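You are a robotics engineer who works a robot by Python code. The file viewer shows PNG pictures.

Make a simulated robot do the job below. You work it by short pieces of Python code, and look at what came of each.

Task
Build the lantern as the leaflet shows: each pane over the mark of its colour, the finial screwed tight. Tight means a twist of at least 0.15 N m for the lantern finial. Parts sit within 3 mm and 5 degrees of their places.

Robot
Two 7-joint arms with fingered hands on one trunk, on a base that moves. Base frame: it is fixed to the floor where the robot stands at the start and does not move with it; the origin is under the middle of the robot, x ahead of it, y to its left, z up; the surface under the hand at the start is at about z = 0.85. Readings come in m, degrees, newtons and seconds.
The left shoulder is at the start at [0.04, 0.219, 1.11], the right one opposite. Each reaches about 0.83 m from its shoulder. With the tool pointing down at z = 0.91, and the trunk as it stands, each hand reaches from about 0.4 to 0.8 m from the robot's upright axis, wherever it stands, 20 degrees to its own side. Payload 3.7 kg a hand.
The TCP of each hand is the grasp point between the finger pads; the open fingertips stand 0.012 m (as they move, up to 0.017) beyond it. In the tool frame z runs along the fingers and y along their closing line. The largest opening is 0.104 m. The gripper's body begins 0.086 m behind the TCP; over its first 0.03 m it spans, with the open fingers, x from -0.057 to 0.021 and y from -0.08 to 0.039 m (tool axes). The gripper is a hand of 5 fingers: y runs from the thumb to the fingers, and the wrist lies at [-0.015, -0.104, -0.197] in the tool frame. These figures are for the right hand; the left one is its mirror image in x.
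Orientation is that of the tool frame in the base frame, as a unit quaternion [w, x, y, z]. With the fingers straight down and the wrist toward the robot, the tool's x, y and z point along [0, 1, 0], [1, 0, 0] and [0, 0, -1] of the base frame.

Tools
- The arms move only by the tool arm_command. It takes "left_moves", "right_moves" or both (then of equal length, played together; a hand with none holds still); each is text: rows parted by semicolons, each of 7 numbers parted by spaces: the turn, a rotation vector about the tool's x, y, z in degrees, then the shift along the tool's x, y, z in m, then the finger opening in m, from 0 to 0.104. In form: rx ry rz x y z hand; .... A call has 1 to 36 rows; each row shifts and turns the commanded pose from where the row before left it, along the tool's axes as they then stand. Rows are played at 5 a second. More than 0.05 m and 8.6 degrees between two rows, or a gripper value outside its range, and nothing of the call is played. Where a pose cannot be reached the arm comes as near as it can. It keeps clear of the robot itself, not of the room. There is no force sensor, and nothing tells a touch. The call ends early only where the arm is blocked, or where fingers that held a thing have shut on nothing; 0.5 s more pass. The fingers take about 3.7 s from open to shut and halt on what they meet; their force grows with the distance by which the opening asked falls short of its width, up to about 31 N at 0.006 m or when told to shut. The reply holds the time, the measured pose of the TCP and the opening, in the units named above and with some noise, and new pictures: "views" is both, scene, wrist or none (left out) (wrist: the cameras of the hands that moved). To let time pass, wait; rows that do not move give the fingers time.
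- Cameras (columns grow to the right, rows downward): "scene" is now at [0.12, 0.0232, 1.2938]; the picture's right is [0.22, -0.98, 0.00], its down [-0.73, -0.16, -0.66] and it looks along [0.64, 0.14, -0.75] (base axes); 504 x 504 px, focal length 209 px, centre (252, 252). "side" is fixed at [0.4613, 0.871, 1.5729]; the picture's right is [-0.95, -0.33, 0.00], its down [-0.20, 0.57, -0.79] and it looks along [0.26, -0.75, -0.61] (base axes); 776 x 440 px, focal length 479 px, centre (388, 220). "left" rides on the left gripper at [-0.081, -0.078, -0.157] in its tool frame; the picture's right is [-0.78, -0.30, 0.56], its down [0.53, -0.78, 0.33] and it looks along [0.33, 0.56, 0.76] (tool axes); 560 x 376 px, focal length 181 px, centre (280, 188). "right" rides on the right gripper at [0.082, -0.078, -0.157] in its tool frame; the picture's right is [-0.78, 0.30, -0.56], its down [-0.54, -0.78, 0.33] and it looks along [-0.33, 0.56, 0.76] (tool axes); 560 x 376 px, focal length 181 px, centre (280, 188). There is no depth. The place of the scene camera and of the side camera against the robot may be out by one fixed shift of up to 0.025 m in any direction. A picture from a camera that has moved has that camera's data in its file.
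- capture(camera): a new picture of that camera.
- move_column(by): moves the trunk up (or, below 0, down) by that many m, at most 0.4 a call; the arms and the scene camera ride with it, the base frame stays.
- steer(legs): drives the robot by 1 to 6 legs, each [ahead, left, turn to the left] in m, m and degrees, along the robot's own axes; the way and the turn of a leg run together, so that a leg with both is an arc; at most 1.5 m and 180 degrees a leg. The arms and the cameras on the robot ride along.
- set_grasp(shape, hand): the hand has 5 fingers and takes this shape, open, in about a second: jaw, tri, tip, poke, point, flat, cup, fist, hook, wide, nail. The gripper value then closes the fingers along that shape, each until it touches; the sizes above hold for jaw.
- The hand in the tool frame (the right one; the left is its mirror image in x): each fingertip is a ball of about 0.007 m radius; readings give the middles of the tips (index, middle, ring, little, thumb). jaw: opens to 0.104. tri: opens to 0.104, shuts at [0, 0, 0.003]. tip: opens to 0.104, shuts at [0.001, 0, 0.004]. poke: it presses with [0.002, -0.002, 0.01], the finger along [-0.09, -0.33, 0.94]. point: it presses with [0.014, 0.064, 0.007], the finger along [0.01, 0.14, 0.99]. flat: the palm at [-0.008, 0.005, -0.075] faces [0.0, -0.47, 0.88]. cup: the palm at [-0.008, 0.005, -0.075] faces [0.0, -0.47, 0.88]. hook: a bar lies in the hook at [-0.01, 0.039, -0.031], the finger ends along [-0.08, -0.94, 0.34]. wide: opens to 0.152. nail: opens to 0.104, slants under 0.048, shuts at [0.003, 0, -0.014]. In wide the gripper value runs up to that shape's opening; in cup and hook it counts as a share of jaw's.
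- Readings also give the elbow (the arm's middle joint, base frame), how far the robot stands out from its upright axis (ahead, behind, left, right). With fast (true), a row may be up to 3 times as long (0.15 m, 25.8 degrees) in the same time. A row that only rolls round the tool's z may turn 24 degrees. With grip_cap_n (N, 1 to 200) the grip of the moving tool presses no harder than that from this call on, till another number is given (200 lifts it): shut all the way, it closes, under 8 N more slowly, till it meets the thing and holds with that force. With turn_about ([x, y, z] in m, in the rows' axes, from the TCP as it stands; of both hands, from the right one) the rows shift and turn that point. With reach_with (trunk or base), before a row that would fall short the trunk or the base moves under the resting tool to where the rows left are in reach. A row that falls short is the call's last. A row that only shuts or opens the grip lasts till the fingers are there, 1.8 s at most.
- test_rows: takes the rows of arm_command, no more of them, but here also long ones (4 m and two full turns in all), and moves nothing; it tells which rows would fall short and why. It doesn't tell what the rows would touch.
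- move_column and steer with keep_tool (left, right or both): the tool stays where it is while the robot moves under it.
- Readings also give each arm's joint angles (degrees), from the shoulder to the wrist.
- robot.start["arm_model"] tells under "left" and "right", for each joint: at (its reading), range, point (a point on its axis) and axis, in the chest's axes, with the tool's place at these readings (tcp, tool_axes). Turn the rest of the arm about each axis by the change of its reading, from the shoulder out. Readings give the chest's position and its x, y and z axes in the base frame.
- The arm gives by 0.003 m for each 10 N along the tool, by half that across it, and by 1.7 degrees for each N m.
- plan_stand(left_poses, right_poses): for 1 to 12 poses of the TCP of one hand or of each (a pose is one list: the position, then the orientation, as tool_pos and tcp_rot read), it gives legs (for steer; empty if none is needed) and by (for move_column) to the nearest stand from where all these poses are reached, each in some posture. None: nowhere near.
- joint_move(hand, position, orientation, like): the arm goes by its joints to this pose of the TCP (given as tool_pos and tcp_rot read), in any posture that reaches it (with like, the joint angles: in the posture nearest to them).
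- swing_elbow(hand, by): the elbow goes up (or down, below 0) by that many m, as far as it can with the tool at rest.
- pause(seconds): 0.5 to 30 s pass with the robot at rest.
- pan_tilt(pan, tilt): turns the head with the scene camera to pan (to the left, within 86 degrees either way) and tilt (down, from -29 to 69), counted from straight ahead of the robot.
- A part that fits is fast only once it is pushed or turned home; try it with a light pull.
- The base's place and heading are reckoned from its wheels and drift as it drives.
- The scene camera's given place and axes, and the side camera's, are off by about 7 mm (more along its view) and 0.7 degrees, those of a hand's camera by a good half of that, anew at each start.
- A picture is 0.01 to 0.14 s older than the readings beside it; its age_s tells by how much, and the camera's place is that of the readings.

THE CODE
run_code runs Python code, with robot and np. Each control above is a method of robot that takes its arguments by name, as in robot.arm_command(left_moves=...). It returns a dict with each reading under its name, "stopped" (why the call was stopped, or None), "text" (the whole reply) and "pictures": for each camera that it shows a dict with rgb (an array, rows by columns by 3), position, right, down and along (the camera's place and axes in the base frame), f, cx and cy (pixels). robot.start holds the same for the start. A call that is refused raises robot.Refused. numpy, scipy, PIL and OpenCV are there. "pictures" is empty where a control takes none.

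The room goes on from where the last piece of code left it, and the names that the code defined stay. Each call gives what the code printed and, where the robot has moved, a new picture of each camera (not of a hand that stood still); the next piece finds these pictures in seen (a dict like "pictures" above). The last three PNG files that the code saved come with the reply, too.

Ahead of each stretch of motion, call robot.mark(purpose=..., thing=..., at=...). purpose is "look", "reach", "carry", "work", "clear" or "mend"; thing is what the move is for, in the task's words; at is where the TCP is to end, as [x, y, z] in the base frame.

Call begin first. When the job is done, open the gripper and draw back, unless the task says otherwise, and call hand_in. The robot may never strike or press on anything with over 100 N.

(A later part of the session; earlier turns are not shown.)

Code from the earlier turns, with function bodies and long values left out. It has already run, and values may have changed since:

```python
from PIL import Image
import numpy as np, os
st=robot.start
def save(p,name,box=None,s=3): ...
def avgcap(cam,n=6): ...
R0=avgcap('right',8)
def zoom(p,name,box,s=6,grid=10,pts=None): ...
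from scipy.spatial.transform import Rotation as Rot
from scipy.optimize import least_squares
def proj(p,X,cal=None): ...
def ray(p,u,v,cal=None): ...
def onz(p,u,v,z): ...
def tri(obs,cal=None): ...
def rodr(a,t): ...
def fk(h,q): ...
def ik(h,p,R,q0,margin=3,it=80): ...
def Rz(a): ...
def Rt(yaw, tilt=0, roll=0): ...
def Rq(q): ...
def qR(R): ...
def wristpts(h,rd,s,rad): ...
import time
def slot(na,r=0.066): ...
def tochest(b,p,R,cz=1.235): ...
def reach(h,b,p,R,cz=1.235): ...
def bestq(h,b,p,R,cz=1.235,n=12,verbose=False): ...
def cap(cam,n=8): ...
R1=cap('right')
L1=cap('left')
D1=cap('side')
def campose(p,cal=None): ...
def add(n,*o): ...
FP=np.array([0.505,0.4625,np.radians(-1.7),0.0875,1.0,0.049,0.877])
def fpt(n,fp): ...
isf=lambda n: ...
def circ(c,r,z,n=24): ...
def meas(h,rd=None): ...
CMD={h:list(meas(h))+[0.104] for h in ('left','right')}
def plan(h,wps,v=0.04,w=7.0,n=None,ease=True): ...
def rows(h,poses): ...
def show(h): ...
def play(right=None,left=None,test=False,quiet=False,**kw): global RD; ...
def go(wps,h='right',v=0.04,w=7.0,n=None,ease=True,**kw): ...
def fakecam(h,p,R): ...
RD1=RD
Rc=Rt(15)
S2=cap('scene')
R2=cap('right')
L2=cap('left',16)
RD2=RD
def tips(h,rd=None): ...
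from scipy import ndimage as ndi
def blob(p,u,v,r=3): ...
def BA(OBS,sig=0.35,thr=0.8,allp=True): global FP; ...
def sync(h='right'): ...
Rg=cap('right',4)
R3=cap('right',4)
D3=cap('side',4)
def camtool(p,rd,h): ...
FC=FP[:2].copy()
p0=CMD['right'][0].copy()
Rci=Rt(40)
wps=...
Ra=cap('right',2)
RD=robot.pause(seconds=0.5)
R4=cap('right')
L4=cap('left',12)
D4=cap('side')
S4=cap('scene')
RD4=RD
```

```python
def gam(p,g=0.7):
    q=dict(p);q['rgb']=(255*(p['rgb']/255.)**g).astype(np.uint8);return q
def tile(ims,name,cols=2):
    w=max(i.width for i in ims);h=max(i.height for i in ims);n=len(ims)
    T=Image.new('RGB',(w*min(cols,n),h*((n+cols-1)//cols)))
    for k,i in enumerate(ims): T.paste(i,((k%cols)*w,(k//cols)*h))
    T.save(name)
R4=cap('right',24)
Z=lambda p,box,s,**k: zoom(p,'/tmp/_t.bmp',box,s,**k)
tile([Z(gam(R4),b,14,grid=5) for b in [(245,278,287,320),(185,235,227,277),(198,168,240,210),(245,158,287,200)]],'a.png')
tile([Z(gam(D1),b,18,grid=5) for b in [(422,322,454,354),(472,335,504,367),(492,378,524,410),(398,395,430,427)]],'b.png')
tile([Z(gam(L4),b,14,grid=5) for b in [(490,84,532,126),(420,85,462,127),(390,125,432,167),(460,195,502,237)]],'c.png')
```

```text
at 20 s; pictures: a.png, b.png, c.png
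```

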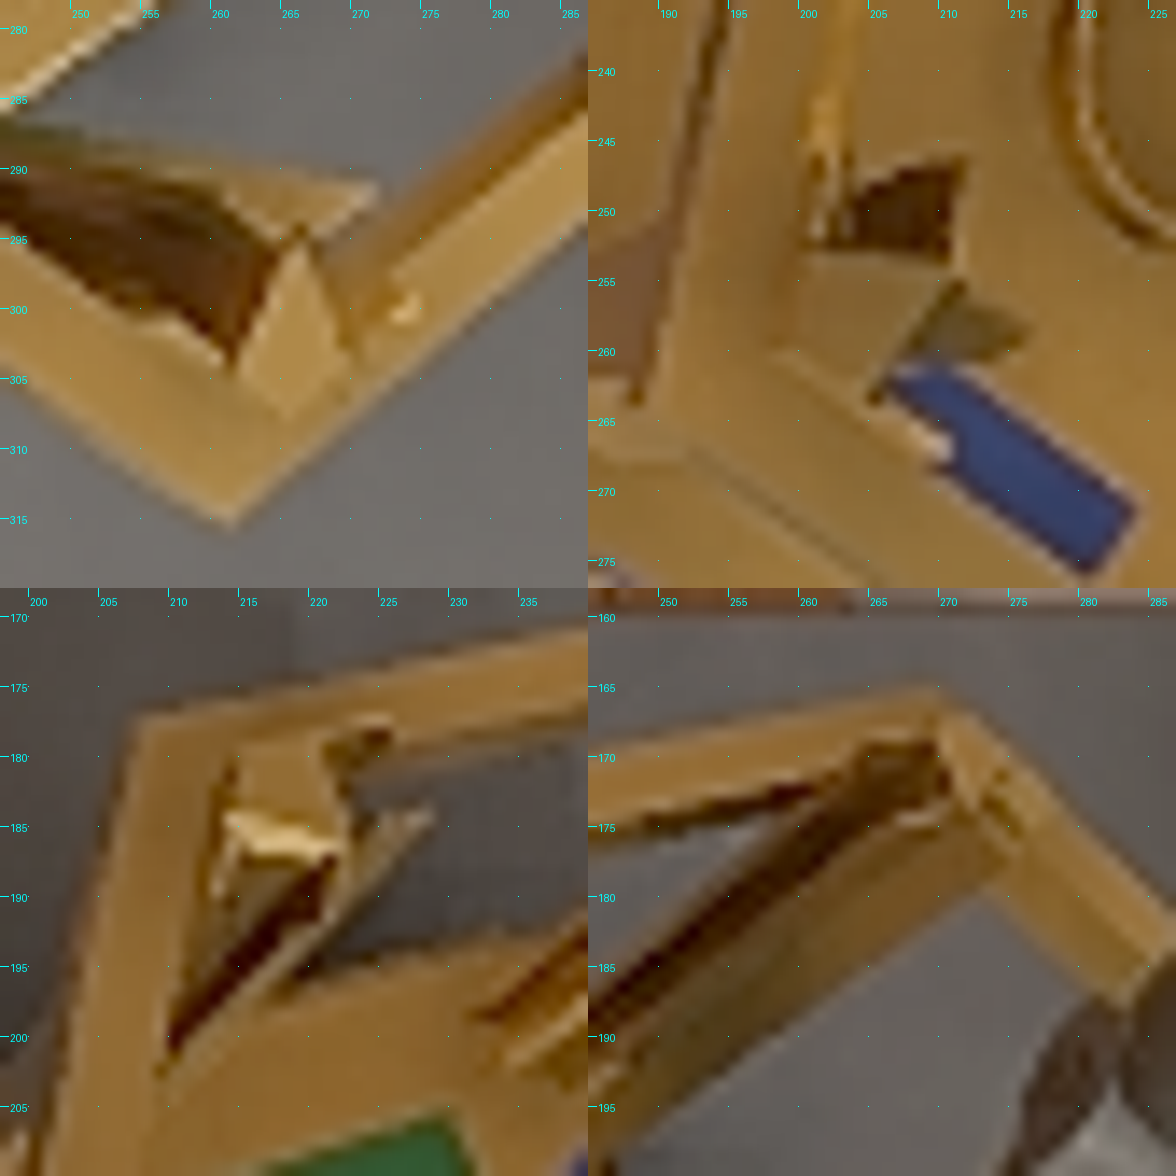

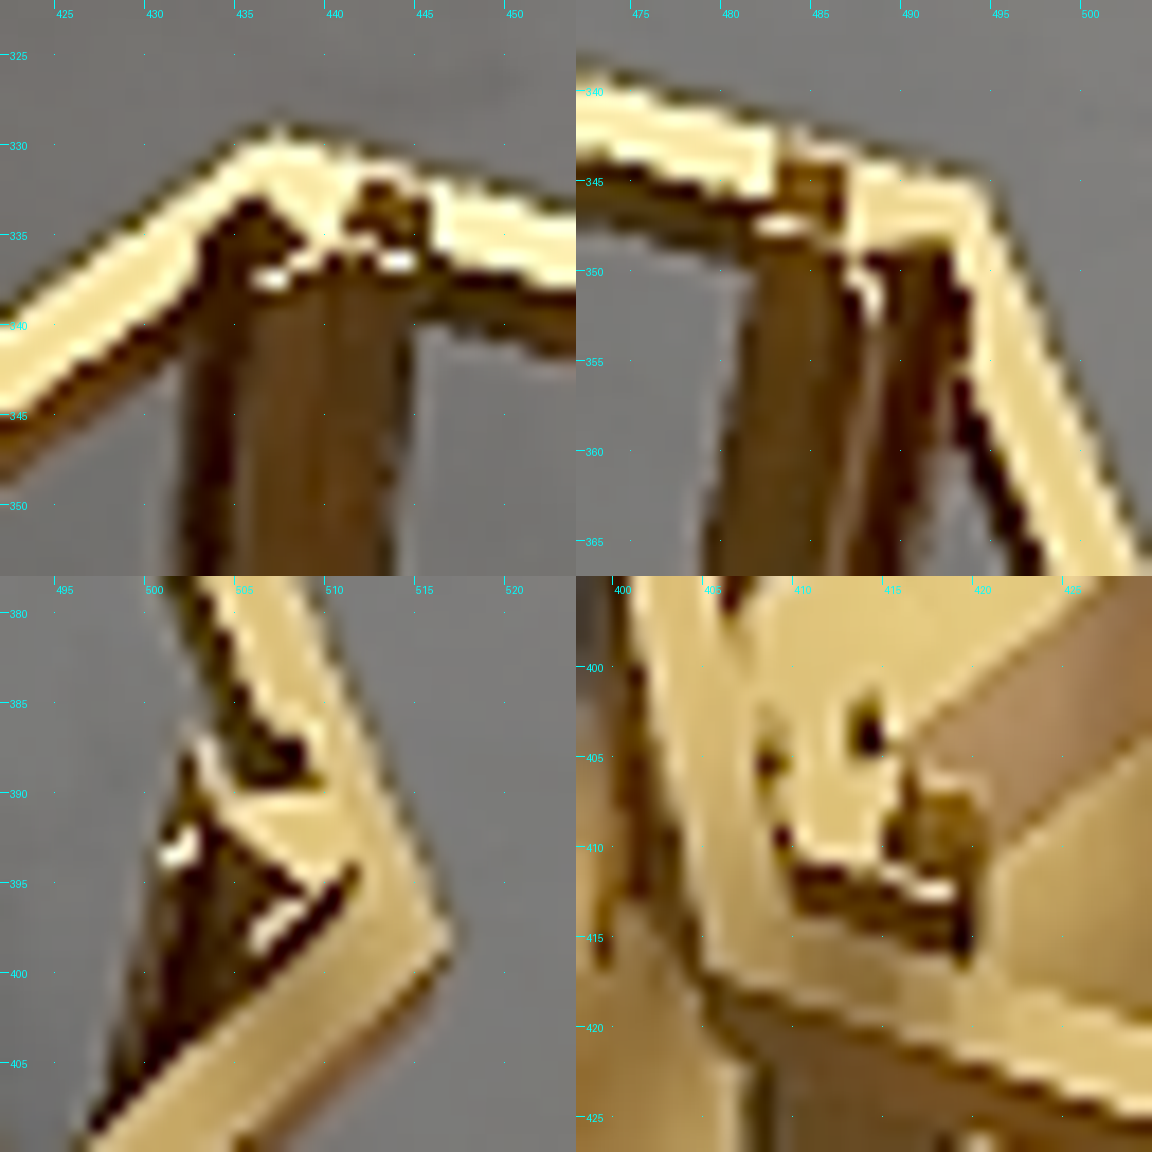

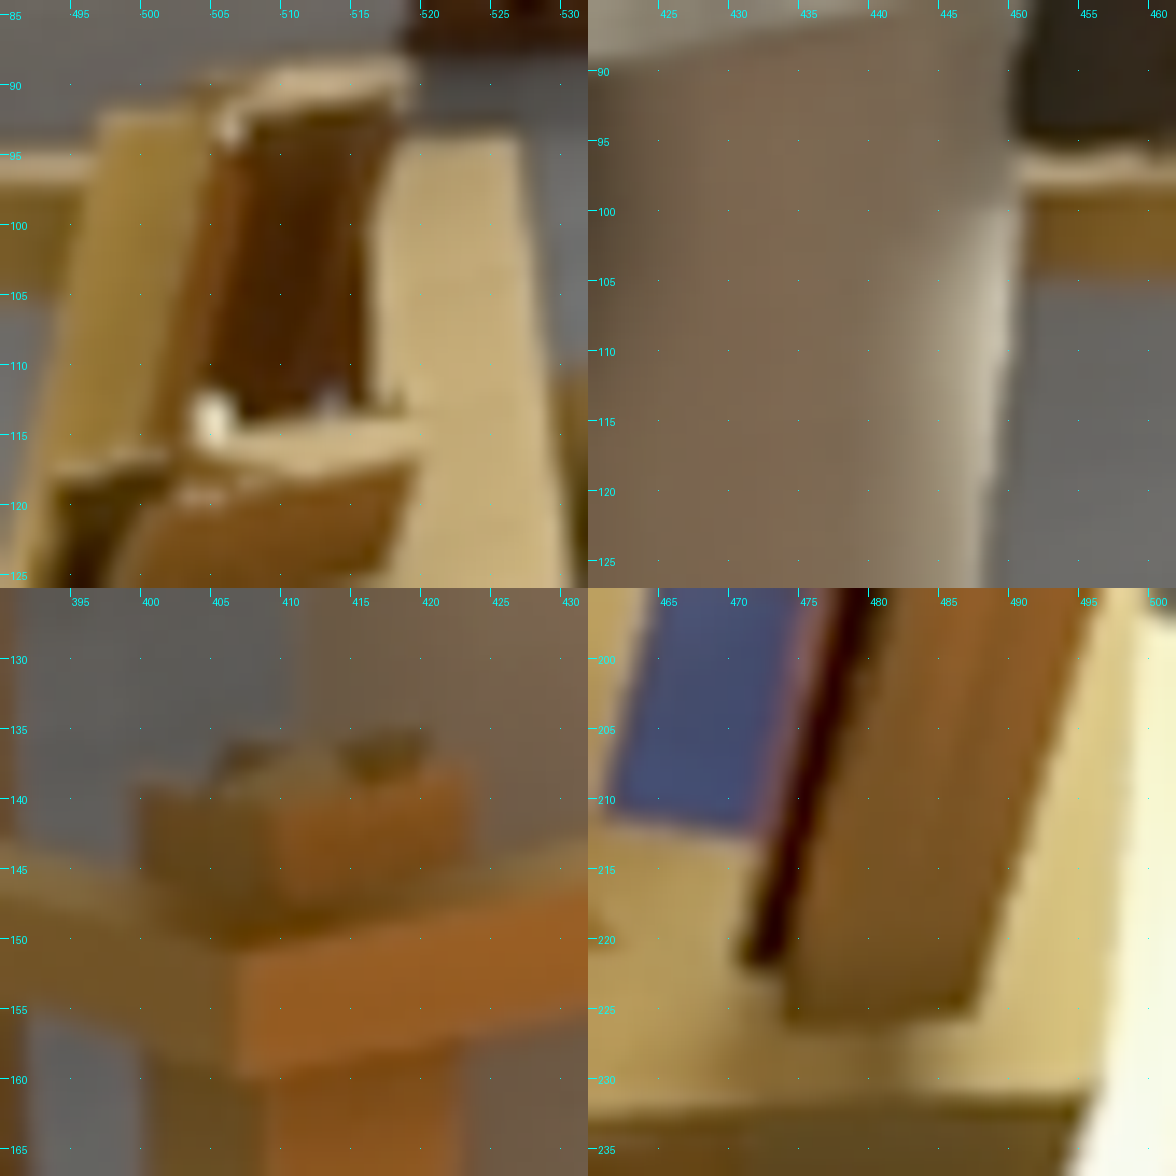

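```python
G=dict(x=FP[0],y=FP[1],a=FP[2],ro=0.0759,ri=0.0700,zr=1.0028,zb=0.9945,zf=0.880,rb=0.077,mr=0.0512,ml=0.021,mw=0.006,po=0.071,pt=0.029,so=0.022,si=0.0195,zs=0.890)
def F(g,k,n,t,z):
    a=g['a']+(k+.5)*np.pi/3;c,s=np.cos(a),np.sin(a)
    return np.array([g['x']+n*c-t*s,g['y']+n*s+t*c,z])
T30=np.tan(np.pi/6)
def frame_edges(g,marks=True,sock=True):
    E=[]
    for k in range(6):
        for n,z in [('ro','zr'),('ro','zb'),('rb','zf')]:
            E.append((F(g,k,g[n],-g[n]*T30,g[z]),F(g,k,g[n],g[n]*T30,g[z]),14))
        for n,z in [('ri','zr'),('ri','zb')]:
            E.append((F(g,k,g[n],-.026,g[z]),F(g,k,g[n],.026,g[z]),8))
        for s in(-1,1):
            E.append((F(g,k,g['po'],s*g['pt'],g['zf']),F(g,k,g['po'],s*g['pt'],g['zb']),10))
            if marks:
                E.append((F(g,k,g['mr']+s*g['mw'],-g['ml'],g['zf']),F(g,k,g['mr']+s*g['mw'],g['ml'],g['zf']),7))
                E.append((F(g,k,g['mr']-g['mw'],s*g['ml'],g['zf']),F(g,k,g['mr']+g['mw'],s*g['ml'],g['zf']),2))
    X=[];Tn=[]
    for A,B,n in E:
        t=np.linspace(0,1,n+2)[1:-1,None];X.append(A+(B-A)*t);Tn.append(np.tile((B-A)/np.linalg.norm(B-A),(n,1)))
    if sock:
      th=np.linspace(0,2*np.pi,24,endpoint=False)
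      for r_,z in [('so','zf'),('so','zs'),('si','zs'),('si','zf')]:
        X.append(circ([g['x'],g['y']],g[r_],g[z]));Tn.append(np.stack([-np.sin(th),np.cos(th),0*th],1))
    return np.vstack(X),np.vstack(Tn)
def box(c,R,h):
    N=np.vstack([R.T,-R.T]);return N,N@c+np.r_[h,h]
def prism(c,R,rad,z0,z1,n=16,a0=0):
    th=a0+np.arange(n)*2*np.pi/n;N=np.vstack([np.stack([np.cos(th),np.sin(th),0*th],1),[0,0,1],[0,0,-1]])@R.T
    return N,N@c+np.r_[np.full(n,rad),z1,-z0]
def rod(A,B,r):
    d=B-A;L=np.linalg.norm(d);R=Rot.align_vectors([d/L],[[0,0,1]])[0].as_matrix();return prism(A,R,r,-r*.8,L+r*.8,8)
def fbox(g,k,n0,n1,t0,t1,z0,z1):
    return box(F(g,k,(n0+n1)/2,(t0+t1)/2,(z0+z1)/2),Rz(np.degrees(g['a'])+(k+.5)*60),np.abs([(n1-n0)/2,(t1-t0)/2,(z1-z0)/2]))
def frame_occ(g):
    O=[prism(np.array([g['x'],g['y'],0]),np.eye(3),g['rb'],.85,g['zf'],6,g['a']+np.pi/6)]
    for k in range(6):
        O.append(fbox(g,k,g['ri'],g['ro'],-.043,.043,g['zb'],g['zr']))
        for s in(-1,1): O.append(fbox(g,k,.061,g['po'],s*g['pt'],s*.040,g['zf'],g['zr']+.008))
    for j in range(16):
        R=Rz(j*22.5);O.append(box(np.array([g['x'],g['y'],(g['zf']+g['zs'])/2])+R@[(g['so']+g['si'])/2,0,0],R,[(g['so']-g['si'])/2,.0042,(g['zs']-g['zf'])/2]))
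    return O
def hand_occ(rd,h='right'):
    t,R=meas(h,rd);W=lambda v:R@np.array(v)+t;ft=rd[h+'_fingertips'];O=[]
    for i in (0,1):
        x=ft[i][0];kn=[x,max(ft[i][1]+.018,.035),-.028]
        O+= [rod(W(ft[i]),W(kn),.012),rod(W(kn),W([x,.03,-.07]),.012)]
    kn=[0,min(ft[4][1]-.014,-.028),-.022]
    O+=[rod(W(ft[4]),W(kn),.013),rod(W(kn),W([0,-.035,-.06]),.016),rod(W([0,-.035,-.05]),W([0,-.025,-.09]),.02),rod(W([-.033,.025,-.04]),W([-.033,-.005,-.06]),.02),rod(W([-.015,.0,-.09]),W([-.015,-.104,-.197]),.04)]
    return O
def visible(c,X,O,eps=0.0005):
    vis=np.ones(len(X),bool);D=c-X
    for N,d in O:
        num=(d-eps)-X@N.T;den=D@N.T
        with np.errstate(divide='ignore',invalid='ignore'): t=num/den
        hi=np.where(den>0,t,1).min(1);lo=np.where(den<0,t,0).max(1)
        vis&=~(np.minimum(hi,1)>np.maximum(lo,0))
    return vis
def find_edges(p,X,Tn,O,s=2.0,gmin=5):
    c,_=campose(p);uv=proj(p,X);tv=proj(p,X+Tn*.001)-uv;ln=np.linalg.norm(tv,axis=1);tv/=ln[:,None]+1e-12;nv=np.stack([-tv[:,1],tv[:,0]],1)
    H,W=p['rgb'].shape[:2]
    ok=visible(c,X,O)&(uv[:,0]>3)&(uv[:,0]<W-3)&(uv[:,1]>3)&(uv[:,1]<H-3)&(ln>0.08)
    I=np.where(ok)[0]
    if 'sp' not in p: p['sp']=[ndi.spline_filter(ndi.gaussian_filter(p['rgb'][...,k].astype(float),0.4),3) for k in range(3)]
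    ss=np.arange(-s-.5,s+.51,.1)
    Q=uv[I,None,None]+nv[I,None,None]*ss[None,:,None,None]+tv[I,None,None]*np.array([-1,0,1.])[None,None,:,None]-.5
    pr=np.stack([ndi.map_coordinates(p['sp'][k],[Q[...,1],Q[...,0]],order=3,prefilter=False,mode='nearest').mean(2) for k in range(3)],2)
    g=np.linalg.norm(np.gradient(pr,.1,axis=1),axis=2)
    pk=np.zeros_like(g,bool);pk[:,1:-1]=(g[:,1:-1]>=g[:,2:])&(g[:,1:-1]>=g[:,:-2]);pk&=abs(ss)<=s
    sc=np.where(pk,np.sqrt(g)*np.exp(-.5*(ss/(s*.7))**2),0);j=sc.argmax(1);gg=g[np.arange(len(I)),j]*(sc.max(1)>0);k=gg>gmin
    I=I[k];return I,uv[I]+nv[I]*ss[j[k]][:,None],nv[I],np.clip(gg[k]/30,0,1)
def fit_frame(pics,keys,ss=(3,2,1.3,1.0),sa=(0.0015,0.003),marks=True,sock=True,xo=[]):
    for p in pics: p.setdefault('adj',np.zeros(6))
    g0=dict(G)
    for s in ss:
        X,Tn=frame_edges(G,marks,sock);O=frame_occ(G)+xo
        M=[find_edges(p,X,Tn,O+p.get('occ',[]),s) for p in pics]
        def f(x):
            g=dict(G);g.update(zip(keys,x));Xn=frame_edges(g,marks,sock)[0] if keys else X;r=[]
            for i,(p,(I,uv,nv,w)) in enumerate(zip(pics,M)):
                p['adj']=x[len(keys)+6*i:][:6].copy();r.append(((proj(p,Xn[I])-uv)*nv).sum(1)*w/.25)
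            r=np.concatenate(r);r=np.sign(r)*np.sqrt(np.log1p(r*r))
            return np.r_[r,np.concatenate([p['adj']/np.repeat(sa,3) for p in pics]),[(g[k]-g0[k])/(.05 if k=='a' else .005) for k in keys]]
        so=least_squares(f,np.r_[[G[k] for k in keys],np.concatenate([p['adj'] for p in pics])],x_scale=.001,max_nfev=12);f(so.x)
        G.update(zip(keys,so.x))
    X=frame_edges(G,marks,sock)[0]
    for p,(I,uv,nv,w) in zip(pics,M):
        e=((proj(p,X[I])-uv)*nv).sum(1);p['fe']=proj(p,X[I]);print(p['cam'],len(I),'med',np.median(abs(e)).round(2),'adj',np.round(p['adj'][:3]*1e3,1),np.round(np.degrees(p['adj'][3:]),2))
cand=[prism(np.r_[FC,0],np.eye(3),.021,.915,1.06)]
for p in (R4,L4,D4,S4): p['occ']=hand_occ(RD4)+cand
cp_=lambda p:{k:v for k,v in p.items() if k!='adj'}
pics=[R4,L4,cp_(L2),cp_(D1),cp_(L1),cp_(R1),cp_(S2)]
t0=time.time()
fit_frame(pics,[k for k in G])
print({k:round(float(v),5) for k,v in G.items()},np.degrees(G['a']),time.time()-t0)
zoom(R4,'a.png',(170,140,350,320),6,pts=R4['fe'],grid=0)
zoom(L4,'b.png',(340,70,560,270),5,pts=L4['fe'],grid=0)
zoom(D1,'c.png',(380,310,530,440),7,pts=pics[3]['fe'],grid=0)
```

```text
right 319 med 0.12 adj [-1.1 -2.1 -0.2] [-0.11  0.05 -0.25]
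left 356 med 0.11 adj [-0.7 -0.5 -0.9] [-0.23  0.27  0.16]
left 412 med 0.12 adj [ 0.9 -0.2 -1.3] [-0.3  0.2  0.1]
side 392 med 0.11 adj [-1.6  0.7  0.2] [ 0.09  0.15 -0.34]
left 352 med 0.12 adj [ 0.9 -0.6 -1. ] [-0.27  0.02  0.03]
right 507 med 0.15 adj [-1.6  0.2  1. ] [-0.27  0.05 -0.11]
scene 489 med 0.11 adj [ 2.1 -1.2 -0.1] [-0.27  0.03 -0.01]
{'x': 0.50506, 'y': 0.45527, 'a': -0.02774, 'ro': 0.07618, 'ri': 0.06929, 'zr': 1.00159, 'zb': 0.99182, 'zf': 0.8777, 'rb': 0.07726, 'mr': 0.05098, 'ml': 0.02172, 'mw': 0.00671, 'po': 0.06924, 'pt': 0.02803, 'so': 0.02206, 'si': 0.02204, 'zs': 0.88812} -1.5896549518771703 5.4087889194488525
at 20 s; pictures: a.png, b.png, c.png
```

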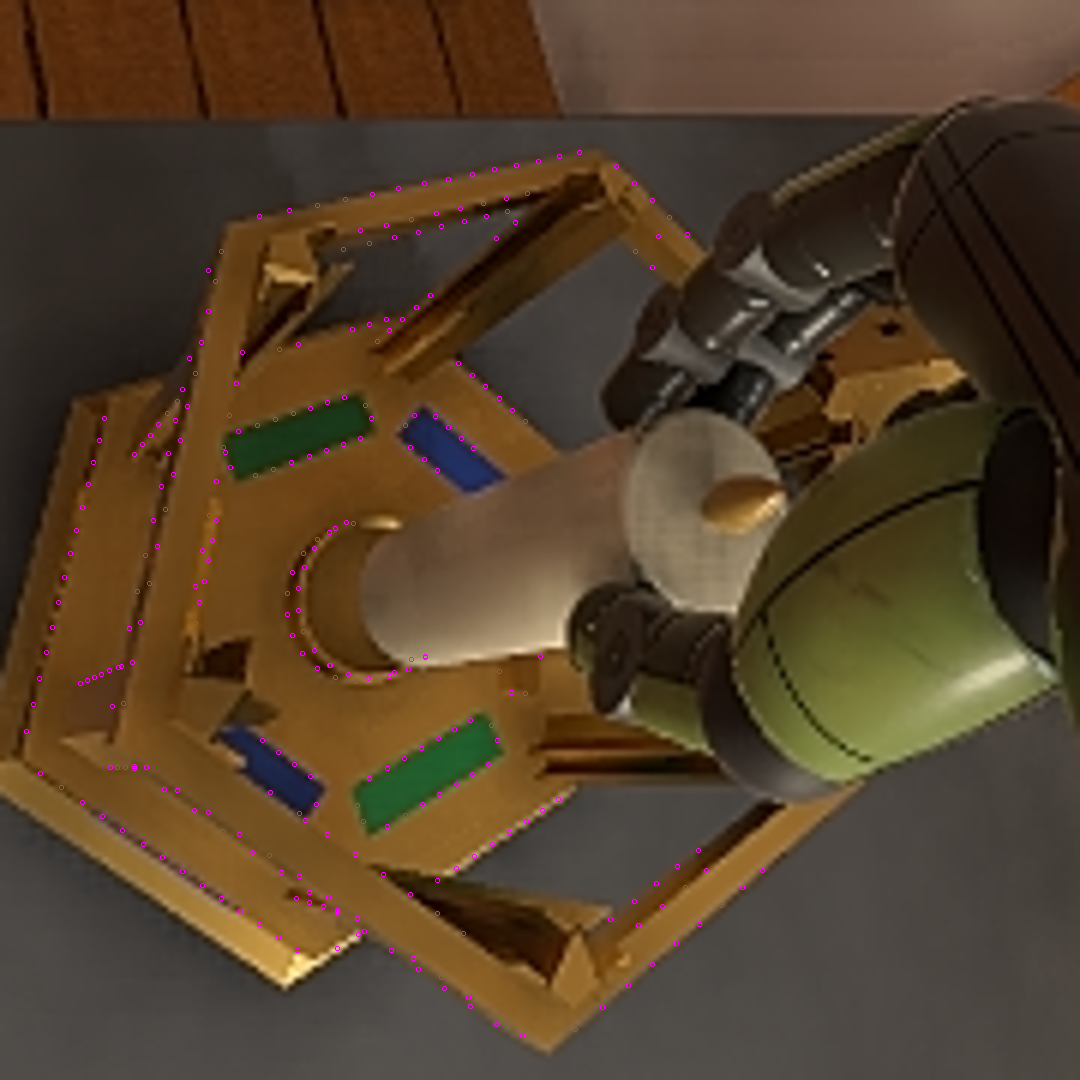

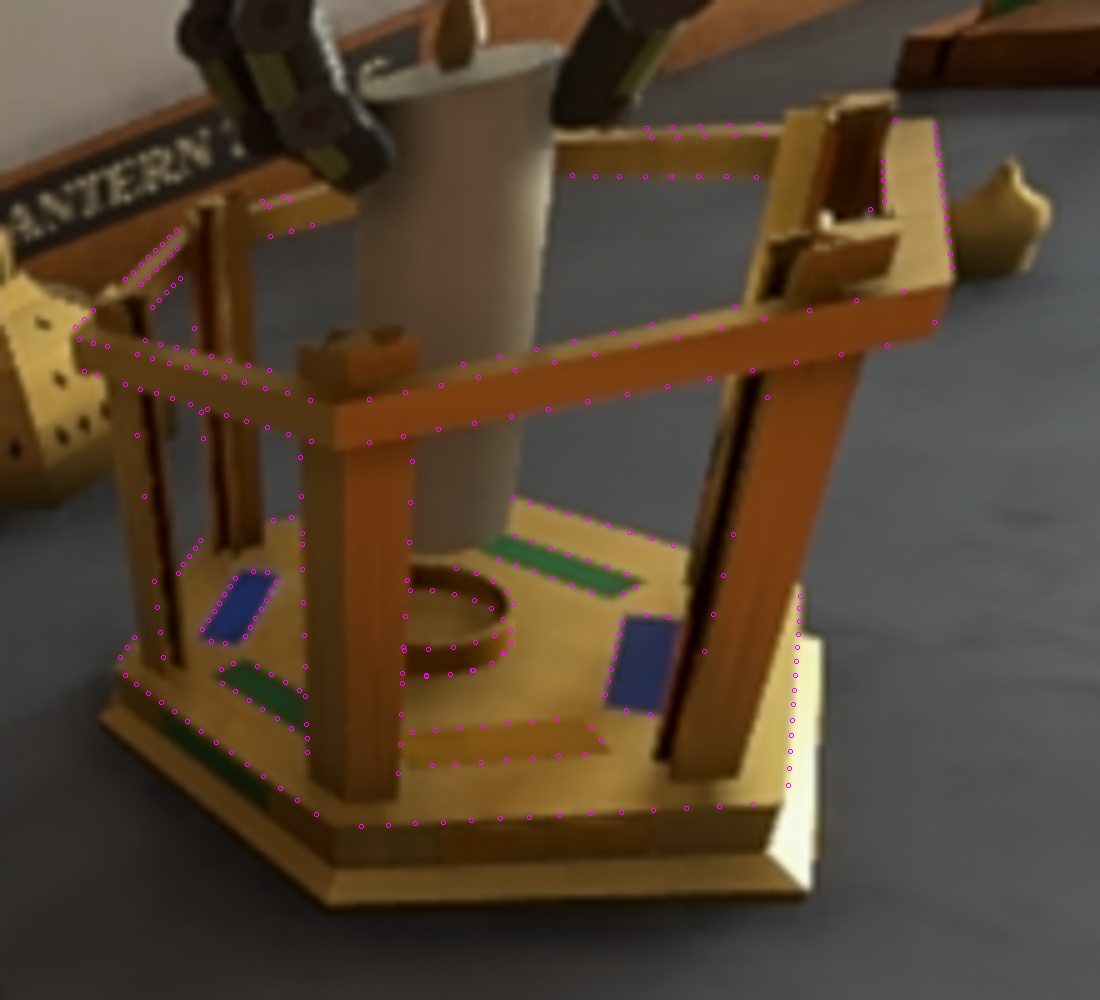

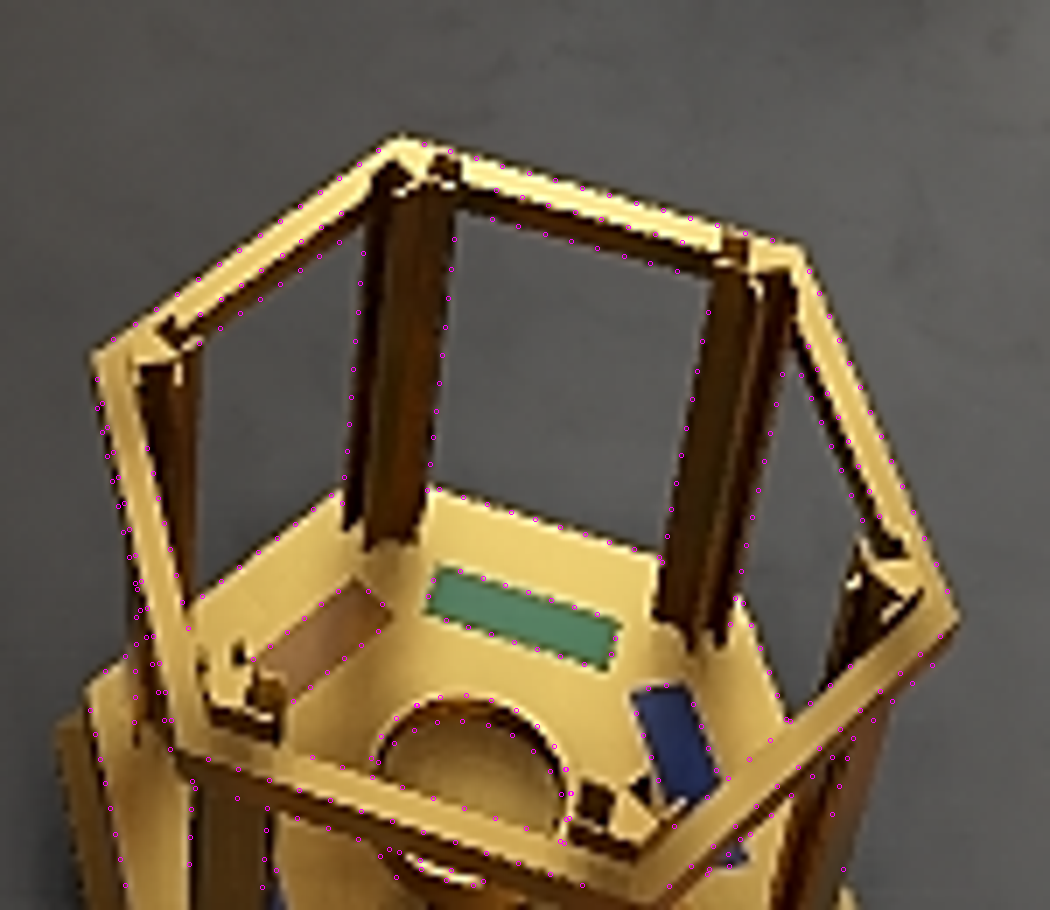

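```python
G['si']=0.021;G['so']=0.0225
ADJ={'side':pics[3]['adj'].copy(),'left':L4['adj'].copy(),'right':R4['adj'].copy(),'scene':pics[6]['adj'].copy()}
D4['adj']=ADJ['side'].copy();S4['adj']=ADJ['scene'].copy()
fit_frame([S4],[],ss=(2,1.2))
def fit_obj(model,x0,sd,pics,occ,ss=(3,2,1.3,1.0),selfocc=None,gmin=5):
    x=np.array(x0,float);x0=x.copy()
    for s in ss:
        M=[]
        for p in pics:
            X,Tn=model(x,campose(p)[0]);M.append(find_edges(p,X,Tn,occ+(selfocc(x) if selfocc else []),s,gmin))
        def f(x):
            r=np.concatenate([((proj(p,model(x,campose(p)[0])[0][I])-uv)*nv).sum(1)*w/.3 for p,(I,uv,nv,w) in zip(pics,M) if len(I)])
            return np.r_[np.sign(r)*np.sqrt(np.log1p(r*r)),(x-x0)/sd]
        so=least_squares(f,x,x_scale=np.array(sd),max_nfev=20);x=so.x
    out=[]
    for p,(I,uv,nv,w) in zip(pics,M):
        X=model(x,campose(p)[0])[0];p['oe']=proj(p,X[I]) if len(I) else np.zeros((0,2));e=((p['oe']-uv)*nv).sum(1);out.append((p['cam'],len(I),float(np.median(abs(e)).round(2)) if len(I) else None))
    print(out)
    return x,np.sqrt(np.diag(np.linalg.inv(so.jac.T@so.jac)))
def cylmodel(x,c):
    b=x[:3];R=Rot.from_rotvec([x[3],x[4],0]).as_matrix();r_,h=x[5],x[6]
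    th=np.linspace(0,2*np.pi,36,endpoint=False);C=np.stack([np.cos(th),np.sin(th),0*th],1);T=np.stack([-np.sin(th),np.cos(th),0*th],1)
    X=[C*r_,C*r_+[0,0,h]];Tn=[T,T];cl=R.T@(c-b);a=np.arctan2(cl[1],cl[0]);d=np.arccos(r_/np.hypot(*cl[:2]))
    for s in(-1,1):
        z=np.linspace(.05,.95,20)*h;X.append(np.stack([np.full(20,r_*np.cos(a+s*d)),np.full(20,r_*np.sin(a+s*d)),z],1));Tn.append(np.tile([0,0,1.],(20,1)))
    return np.vstack(X)@R.T+b,np.vstack(Tn)@R.T
cylocc=lambda x:[prism(x[:3],Rot.from_rotvec([x[3],x[4],0]).as_matrix(),x[5],0,x[6],32)]
xc,sd=fit_obj(cylmodel,[0.505,0.455,0.917,0,0,0.018,0.125],[.005,.005,.005,.05,.05,.002,.005],[R4,L4,D4],frame_occ(G)+hand_occ(RD4),ss=(4,3,2,1.3,1),selfocc=cylocc)
print(xc,sd,np.degrees(xc[3:5]),'offset',xc[:3]-[G['x'],G['y'],G['zf']])
tile([Z(R4,(215,180,315,280),6,pts=R4['oe'],grid=0),Z(L4,(375,70,495,190),5,pts=L4['oe'],grid=0),Z(D4,(400,335,500,435),6,pts=D4['oe'],grid=0)],'a.png')
```

```text
scene 380 med 0.11 adj [ 2.8 -0.6 -0.3] [-0.22 -0.03  0.05]
[('right', 56, 0.19), ('left', 48, 0.2), ('side', 55, 0.2)]
[0.5071 0.4517 0.9168 0.0263 0.0063 0.0187 0.1229] [0.0001 0.0001 0.0003 0.0018 0.0016 0.0001 0.0003] [1.506  0.3604] offset [ 0.002  -0.0036  0.0391]
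at 20 s; pictures: a.png
```

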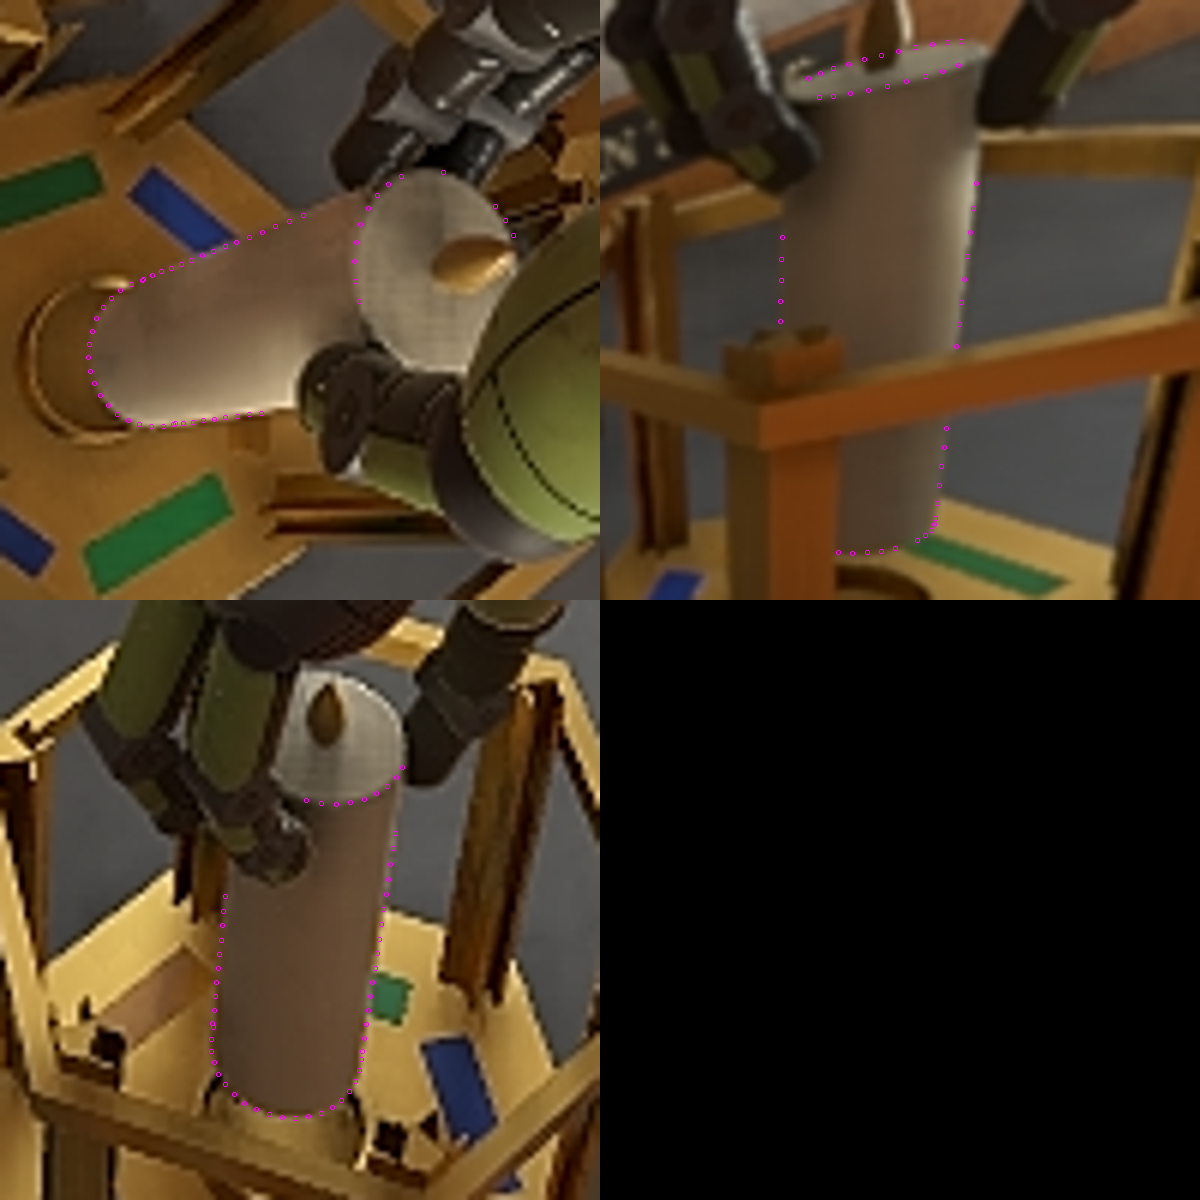

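```python
def corr(pt,dR,tgt,h='right'):
    p,R=CMD[h][:2];return np.array(tgt)+dR@(p-pt),dR@R
def grab(cams=('right','left','side'),n=8):
    out=[]
    for c in cams:
        p=cap(c,n);p['adj']=ADJ[c].copy();p['occ']=hand_occ(RD);out.append(p)
    return out
sync()
p1,R_=corr(xc[:3],Rot.from_rotvec([-xc[3],-xc[4],0]).as_matrix(),[G['x'],G['y'],0.893])
go([(p1,R_,0)],v=0.012)
Ps=grab();big=[prism(np.r_[G['x'],G['y'],0],np.eye(3),.020,.892,1.03)]
fit_frame(Ps[:2],[],ss=(2.5,1.5,1),xo=big)
xc,sd=fit_obj(cylmodel,[G['x'],G['y'],0.893,0,0,0.0187,0.123],[.005,.005,.005,.05,.05,.0003,.001],Ps,frame_occ(G)+hand_occ(RD),selfocc=cylocc)
print(xc,np.degrees(xc[3:5]),'offset',xc[:3]-[G['x'],G['y'],G['zf']])
tile([Z(Ps[0],(215,180,315,280),6,pts=Ps[0]['oe'],grid=0),Z(Ps[1],(375,90,495,210),5,pts=Ps[1]['oe'],grid=0)],'a.png')
```

```text
right t 21.0 pos [0.5026 0.4626 1.0079] err mm [ 0.6  0.1 -0.4] rot err [ 0.02  0.16 -0.21] w 0.0287 q [91.7, 30.3, -96.0, 113.7, 53.5, -74.9, 76.0] elbow [0.5081, 0.1051, 1.2362] chest z 1.2294
right 307 med 0.12 adj [ 0.2 -1.7 -0.5] [-0.11  0.01 -0.22]
left 305 med 0.1 adj [-0.8 -0.5 -0.9] [-0.22  0.26  0.14]
[('right', 56, 0.2), ('left', 44, 0.22), ('side', 40, 0.19)]
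[ 0.5066  0.4557  0.8934  0.003  -0.0035  0.0187  0.1227] [ 0.1711 -0.2027] offset [0.0016 0.0004 0.0157]
at 21 s; pictures: scene, right, side, a.png
```

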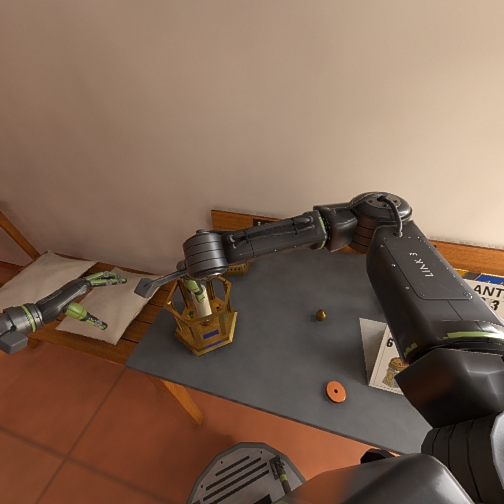

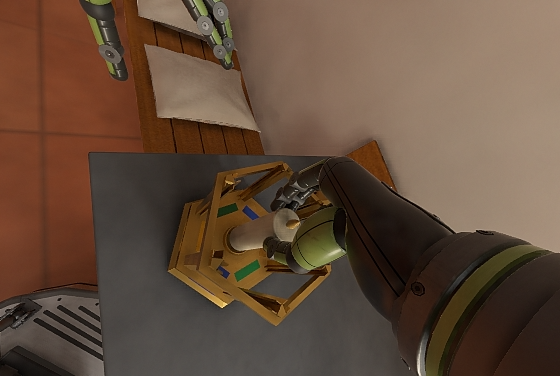

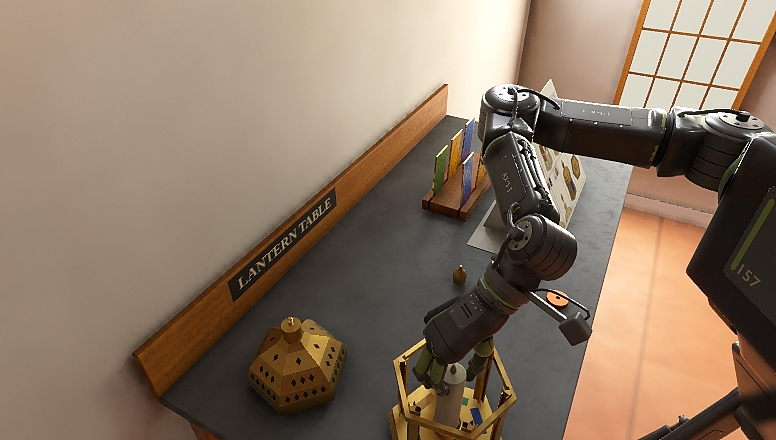

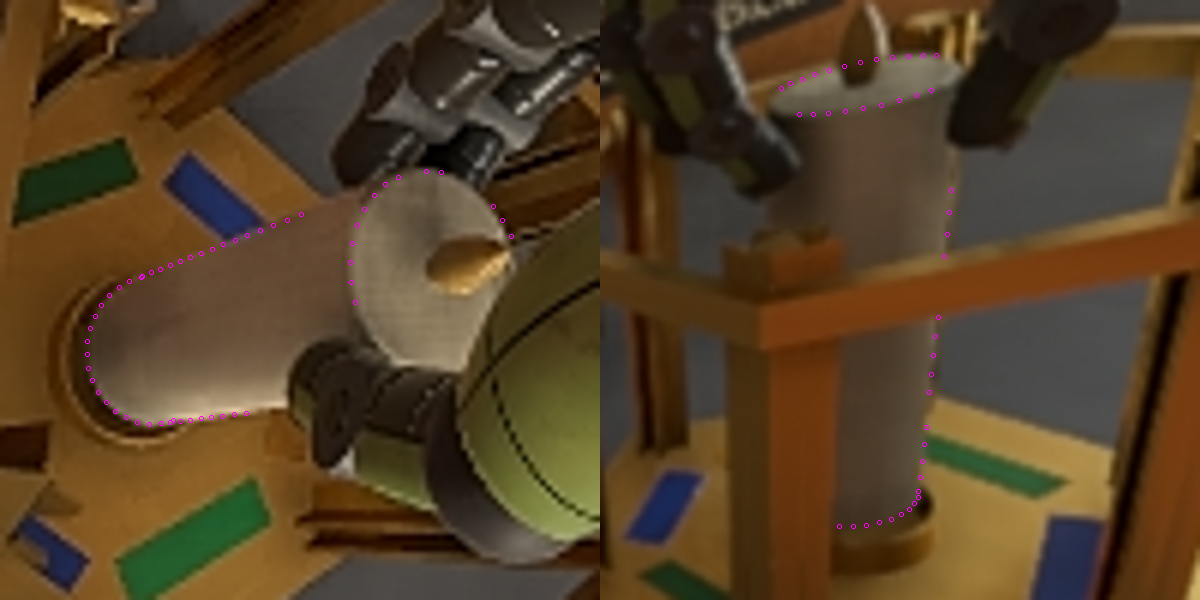

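```python
p0,R_=CMD['right'][:2]
go([(p0+[-0.0015,-0.0004,-0.003],R_,0,0.001),(p0+[-0.0015,-0.0004,-0.0172],R_,0)],v=0.005)
def mcandle(z):
    global Ps,xc
    Ps=grab();big=[prism(np.r_[G['x'],G['y'],0],np.eye(3),.020,z,1.03)]
    fit_frame(Ps[:2],[],ss=(2.5,1.5,1),xo=big,sock=False)
    xc,sd=fit_obj(cylmodel,[G['x'],G['y'],z,0,0,0.0187,0.1228],[.005,.005,.005,.05,.05,.0003,.0001],Ps,frame_occ(G)+hand_occ(RD),selfocc=cylocc)
    print(xc,np.degrees(xc[3:5]),'offset',xc[:3]-[G['x'],G['y'],G['zf']])
    tile([Z(Ps[0],(215,180,315,280),6,pts=Ps[0]['oe'],grid=0),Z(Ps[1],(375,90,495,210),5,pts=Ps[1]['oe'],grid=0)],'a.png')
mcandle(0.878);print(RD['right_fingertips'])
```

```text
right t 22.4 pos [0.5019 0.4613 0.9935] err mm [ 1.4 -0.8  2.4] rot err [ 0.14 -0.14 -0.16] w 0.029 q [89.8, 30.2, -96.8, 113.7, 50.9, -74.2, 76.9] elbow [0.5102, 0.1063, 1.2271] chest z 1.2311
right 261 med 0.11 adj [-1.5 -0.9 -0.2] [-0.15  0.03 -0.23]
left 273 med 0.1 adj [-0.8 -0.7 -0.9] [-0.21  0.27  0.18]
[('right', 50, 0.22), ('left', 33, 0.11), ('side', 34, 0.21)]
[ 0.5047  0.456   0.8792  0.011  -0.0013  0.0188  0.1228] [ 0.6295 -0.0739] offset [-0.0003  0.0007  0.0015]
[[0.0088, 0.0172, 0.0046], [-0.0078, 0.0227, 0.003], [-0.0248, -0.0037, -0.0658], [-0.0368, -0.0056, -0.0701], [0.0017, -0.0221, 0.003]]
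at 22 s; pictures: scene, right, side, a.png
```

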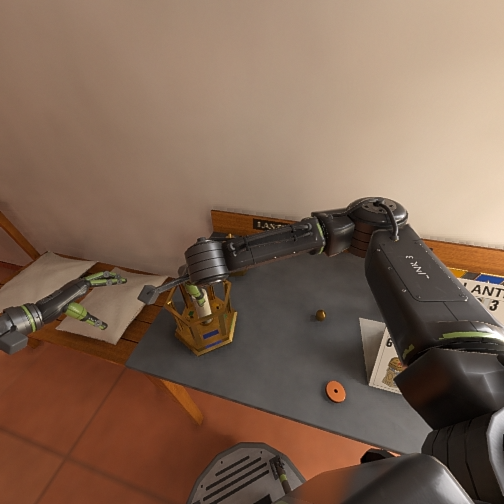

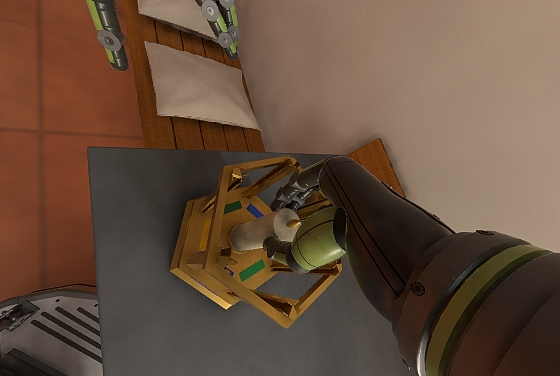

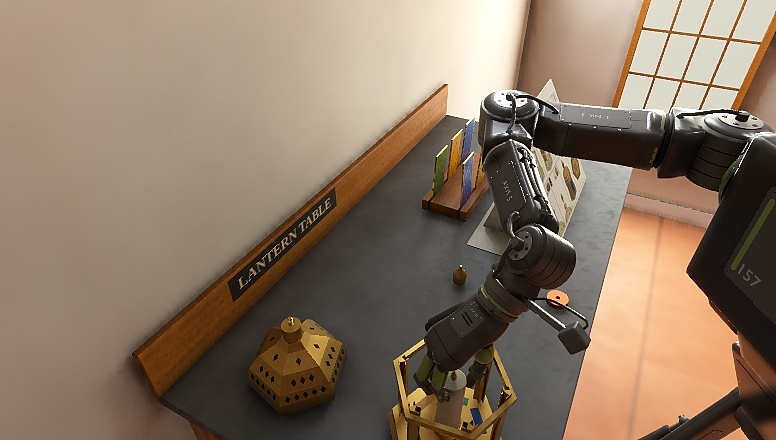

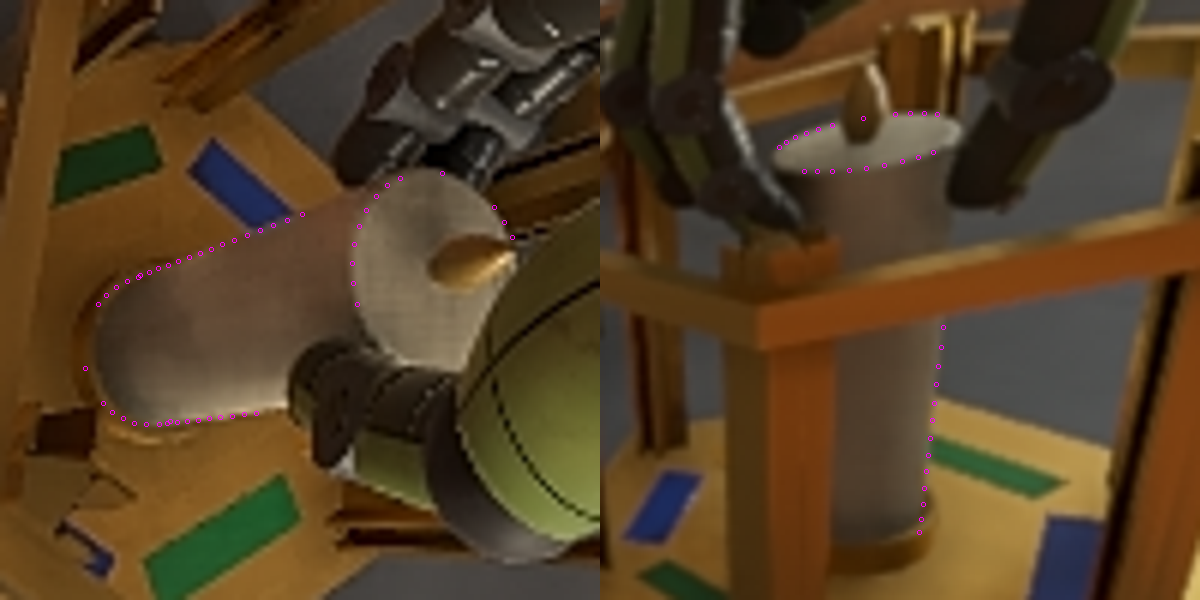

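```python
p0,R_=CMD['right'][:2]
robot.mark(purpose="work",thing="candle",at=[float(v) for v in p0+[0,0,-0.004]])
go([(p0+[-0.0005,0.0003,-0.004],R_,0)],v=0.002)
mcandle(0.878);print(RD['right_fingertips'])
```

```text
right t 23.3 pos [0.5024 0.4636 0.9935] err mm [2.4 1.2 6.4] rot err [ 0.45 -0.29 -0.2 ] w 0.0291 q [89.6, 30.0, -96.8, 113.6, 50.4, -74.2, 77.1] elbow [0.5106, 0.1043, 1.2259] chest z 1.2311
right 261 med 0.1 adj [-0.1 -1.1  1. ] [-0.16  0.09 -0.18]
left 273 med 0.1 adj [-0.7 -0.5 -0.8] [-0.2   0.28  0.17]
[('right', 52, 0.24), ('left', 34, 0.15), ('side', 35, 0.25)]
[ 0.505   0.4562  0.8793  0.0024 -0.0039  0.0188  0.1228] [ 0.1358 -0.2248] offset [-0.      0.0009  0.0016]
[[0.0088, 0.0173, 0.0039], [-0.0085, 0.0214, 0.0031], [-0.0248, -0.0037, -0.0658], [-0.0368, -0.0056, -0.0701], [0.0017, -0.0221, 0.003]]
at 23 s; pictures: scene, side, a.png
```

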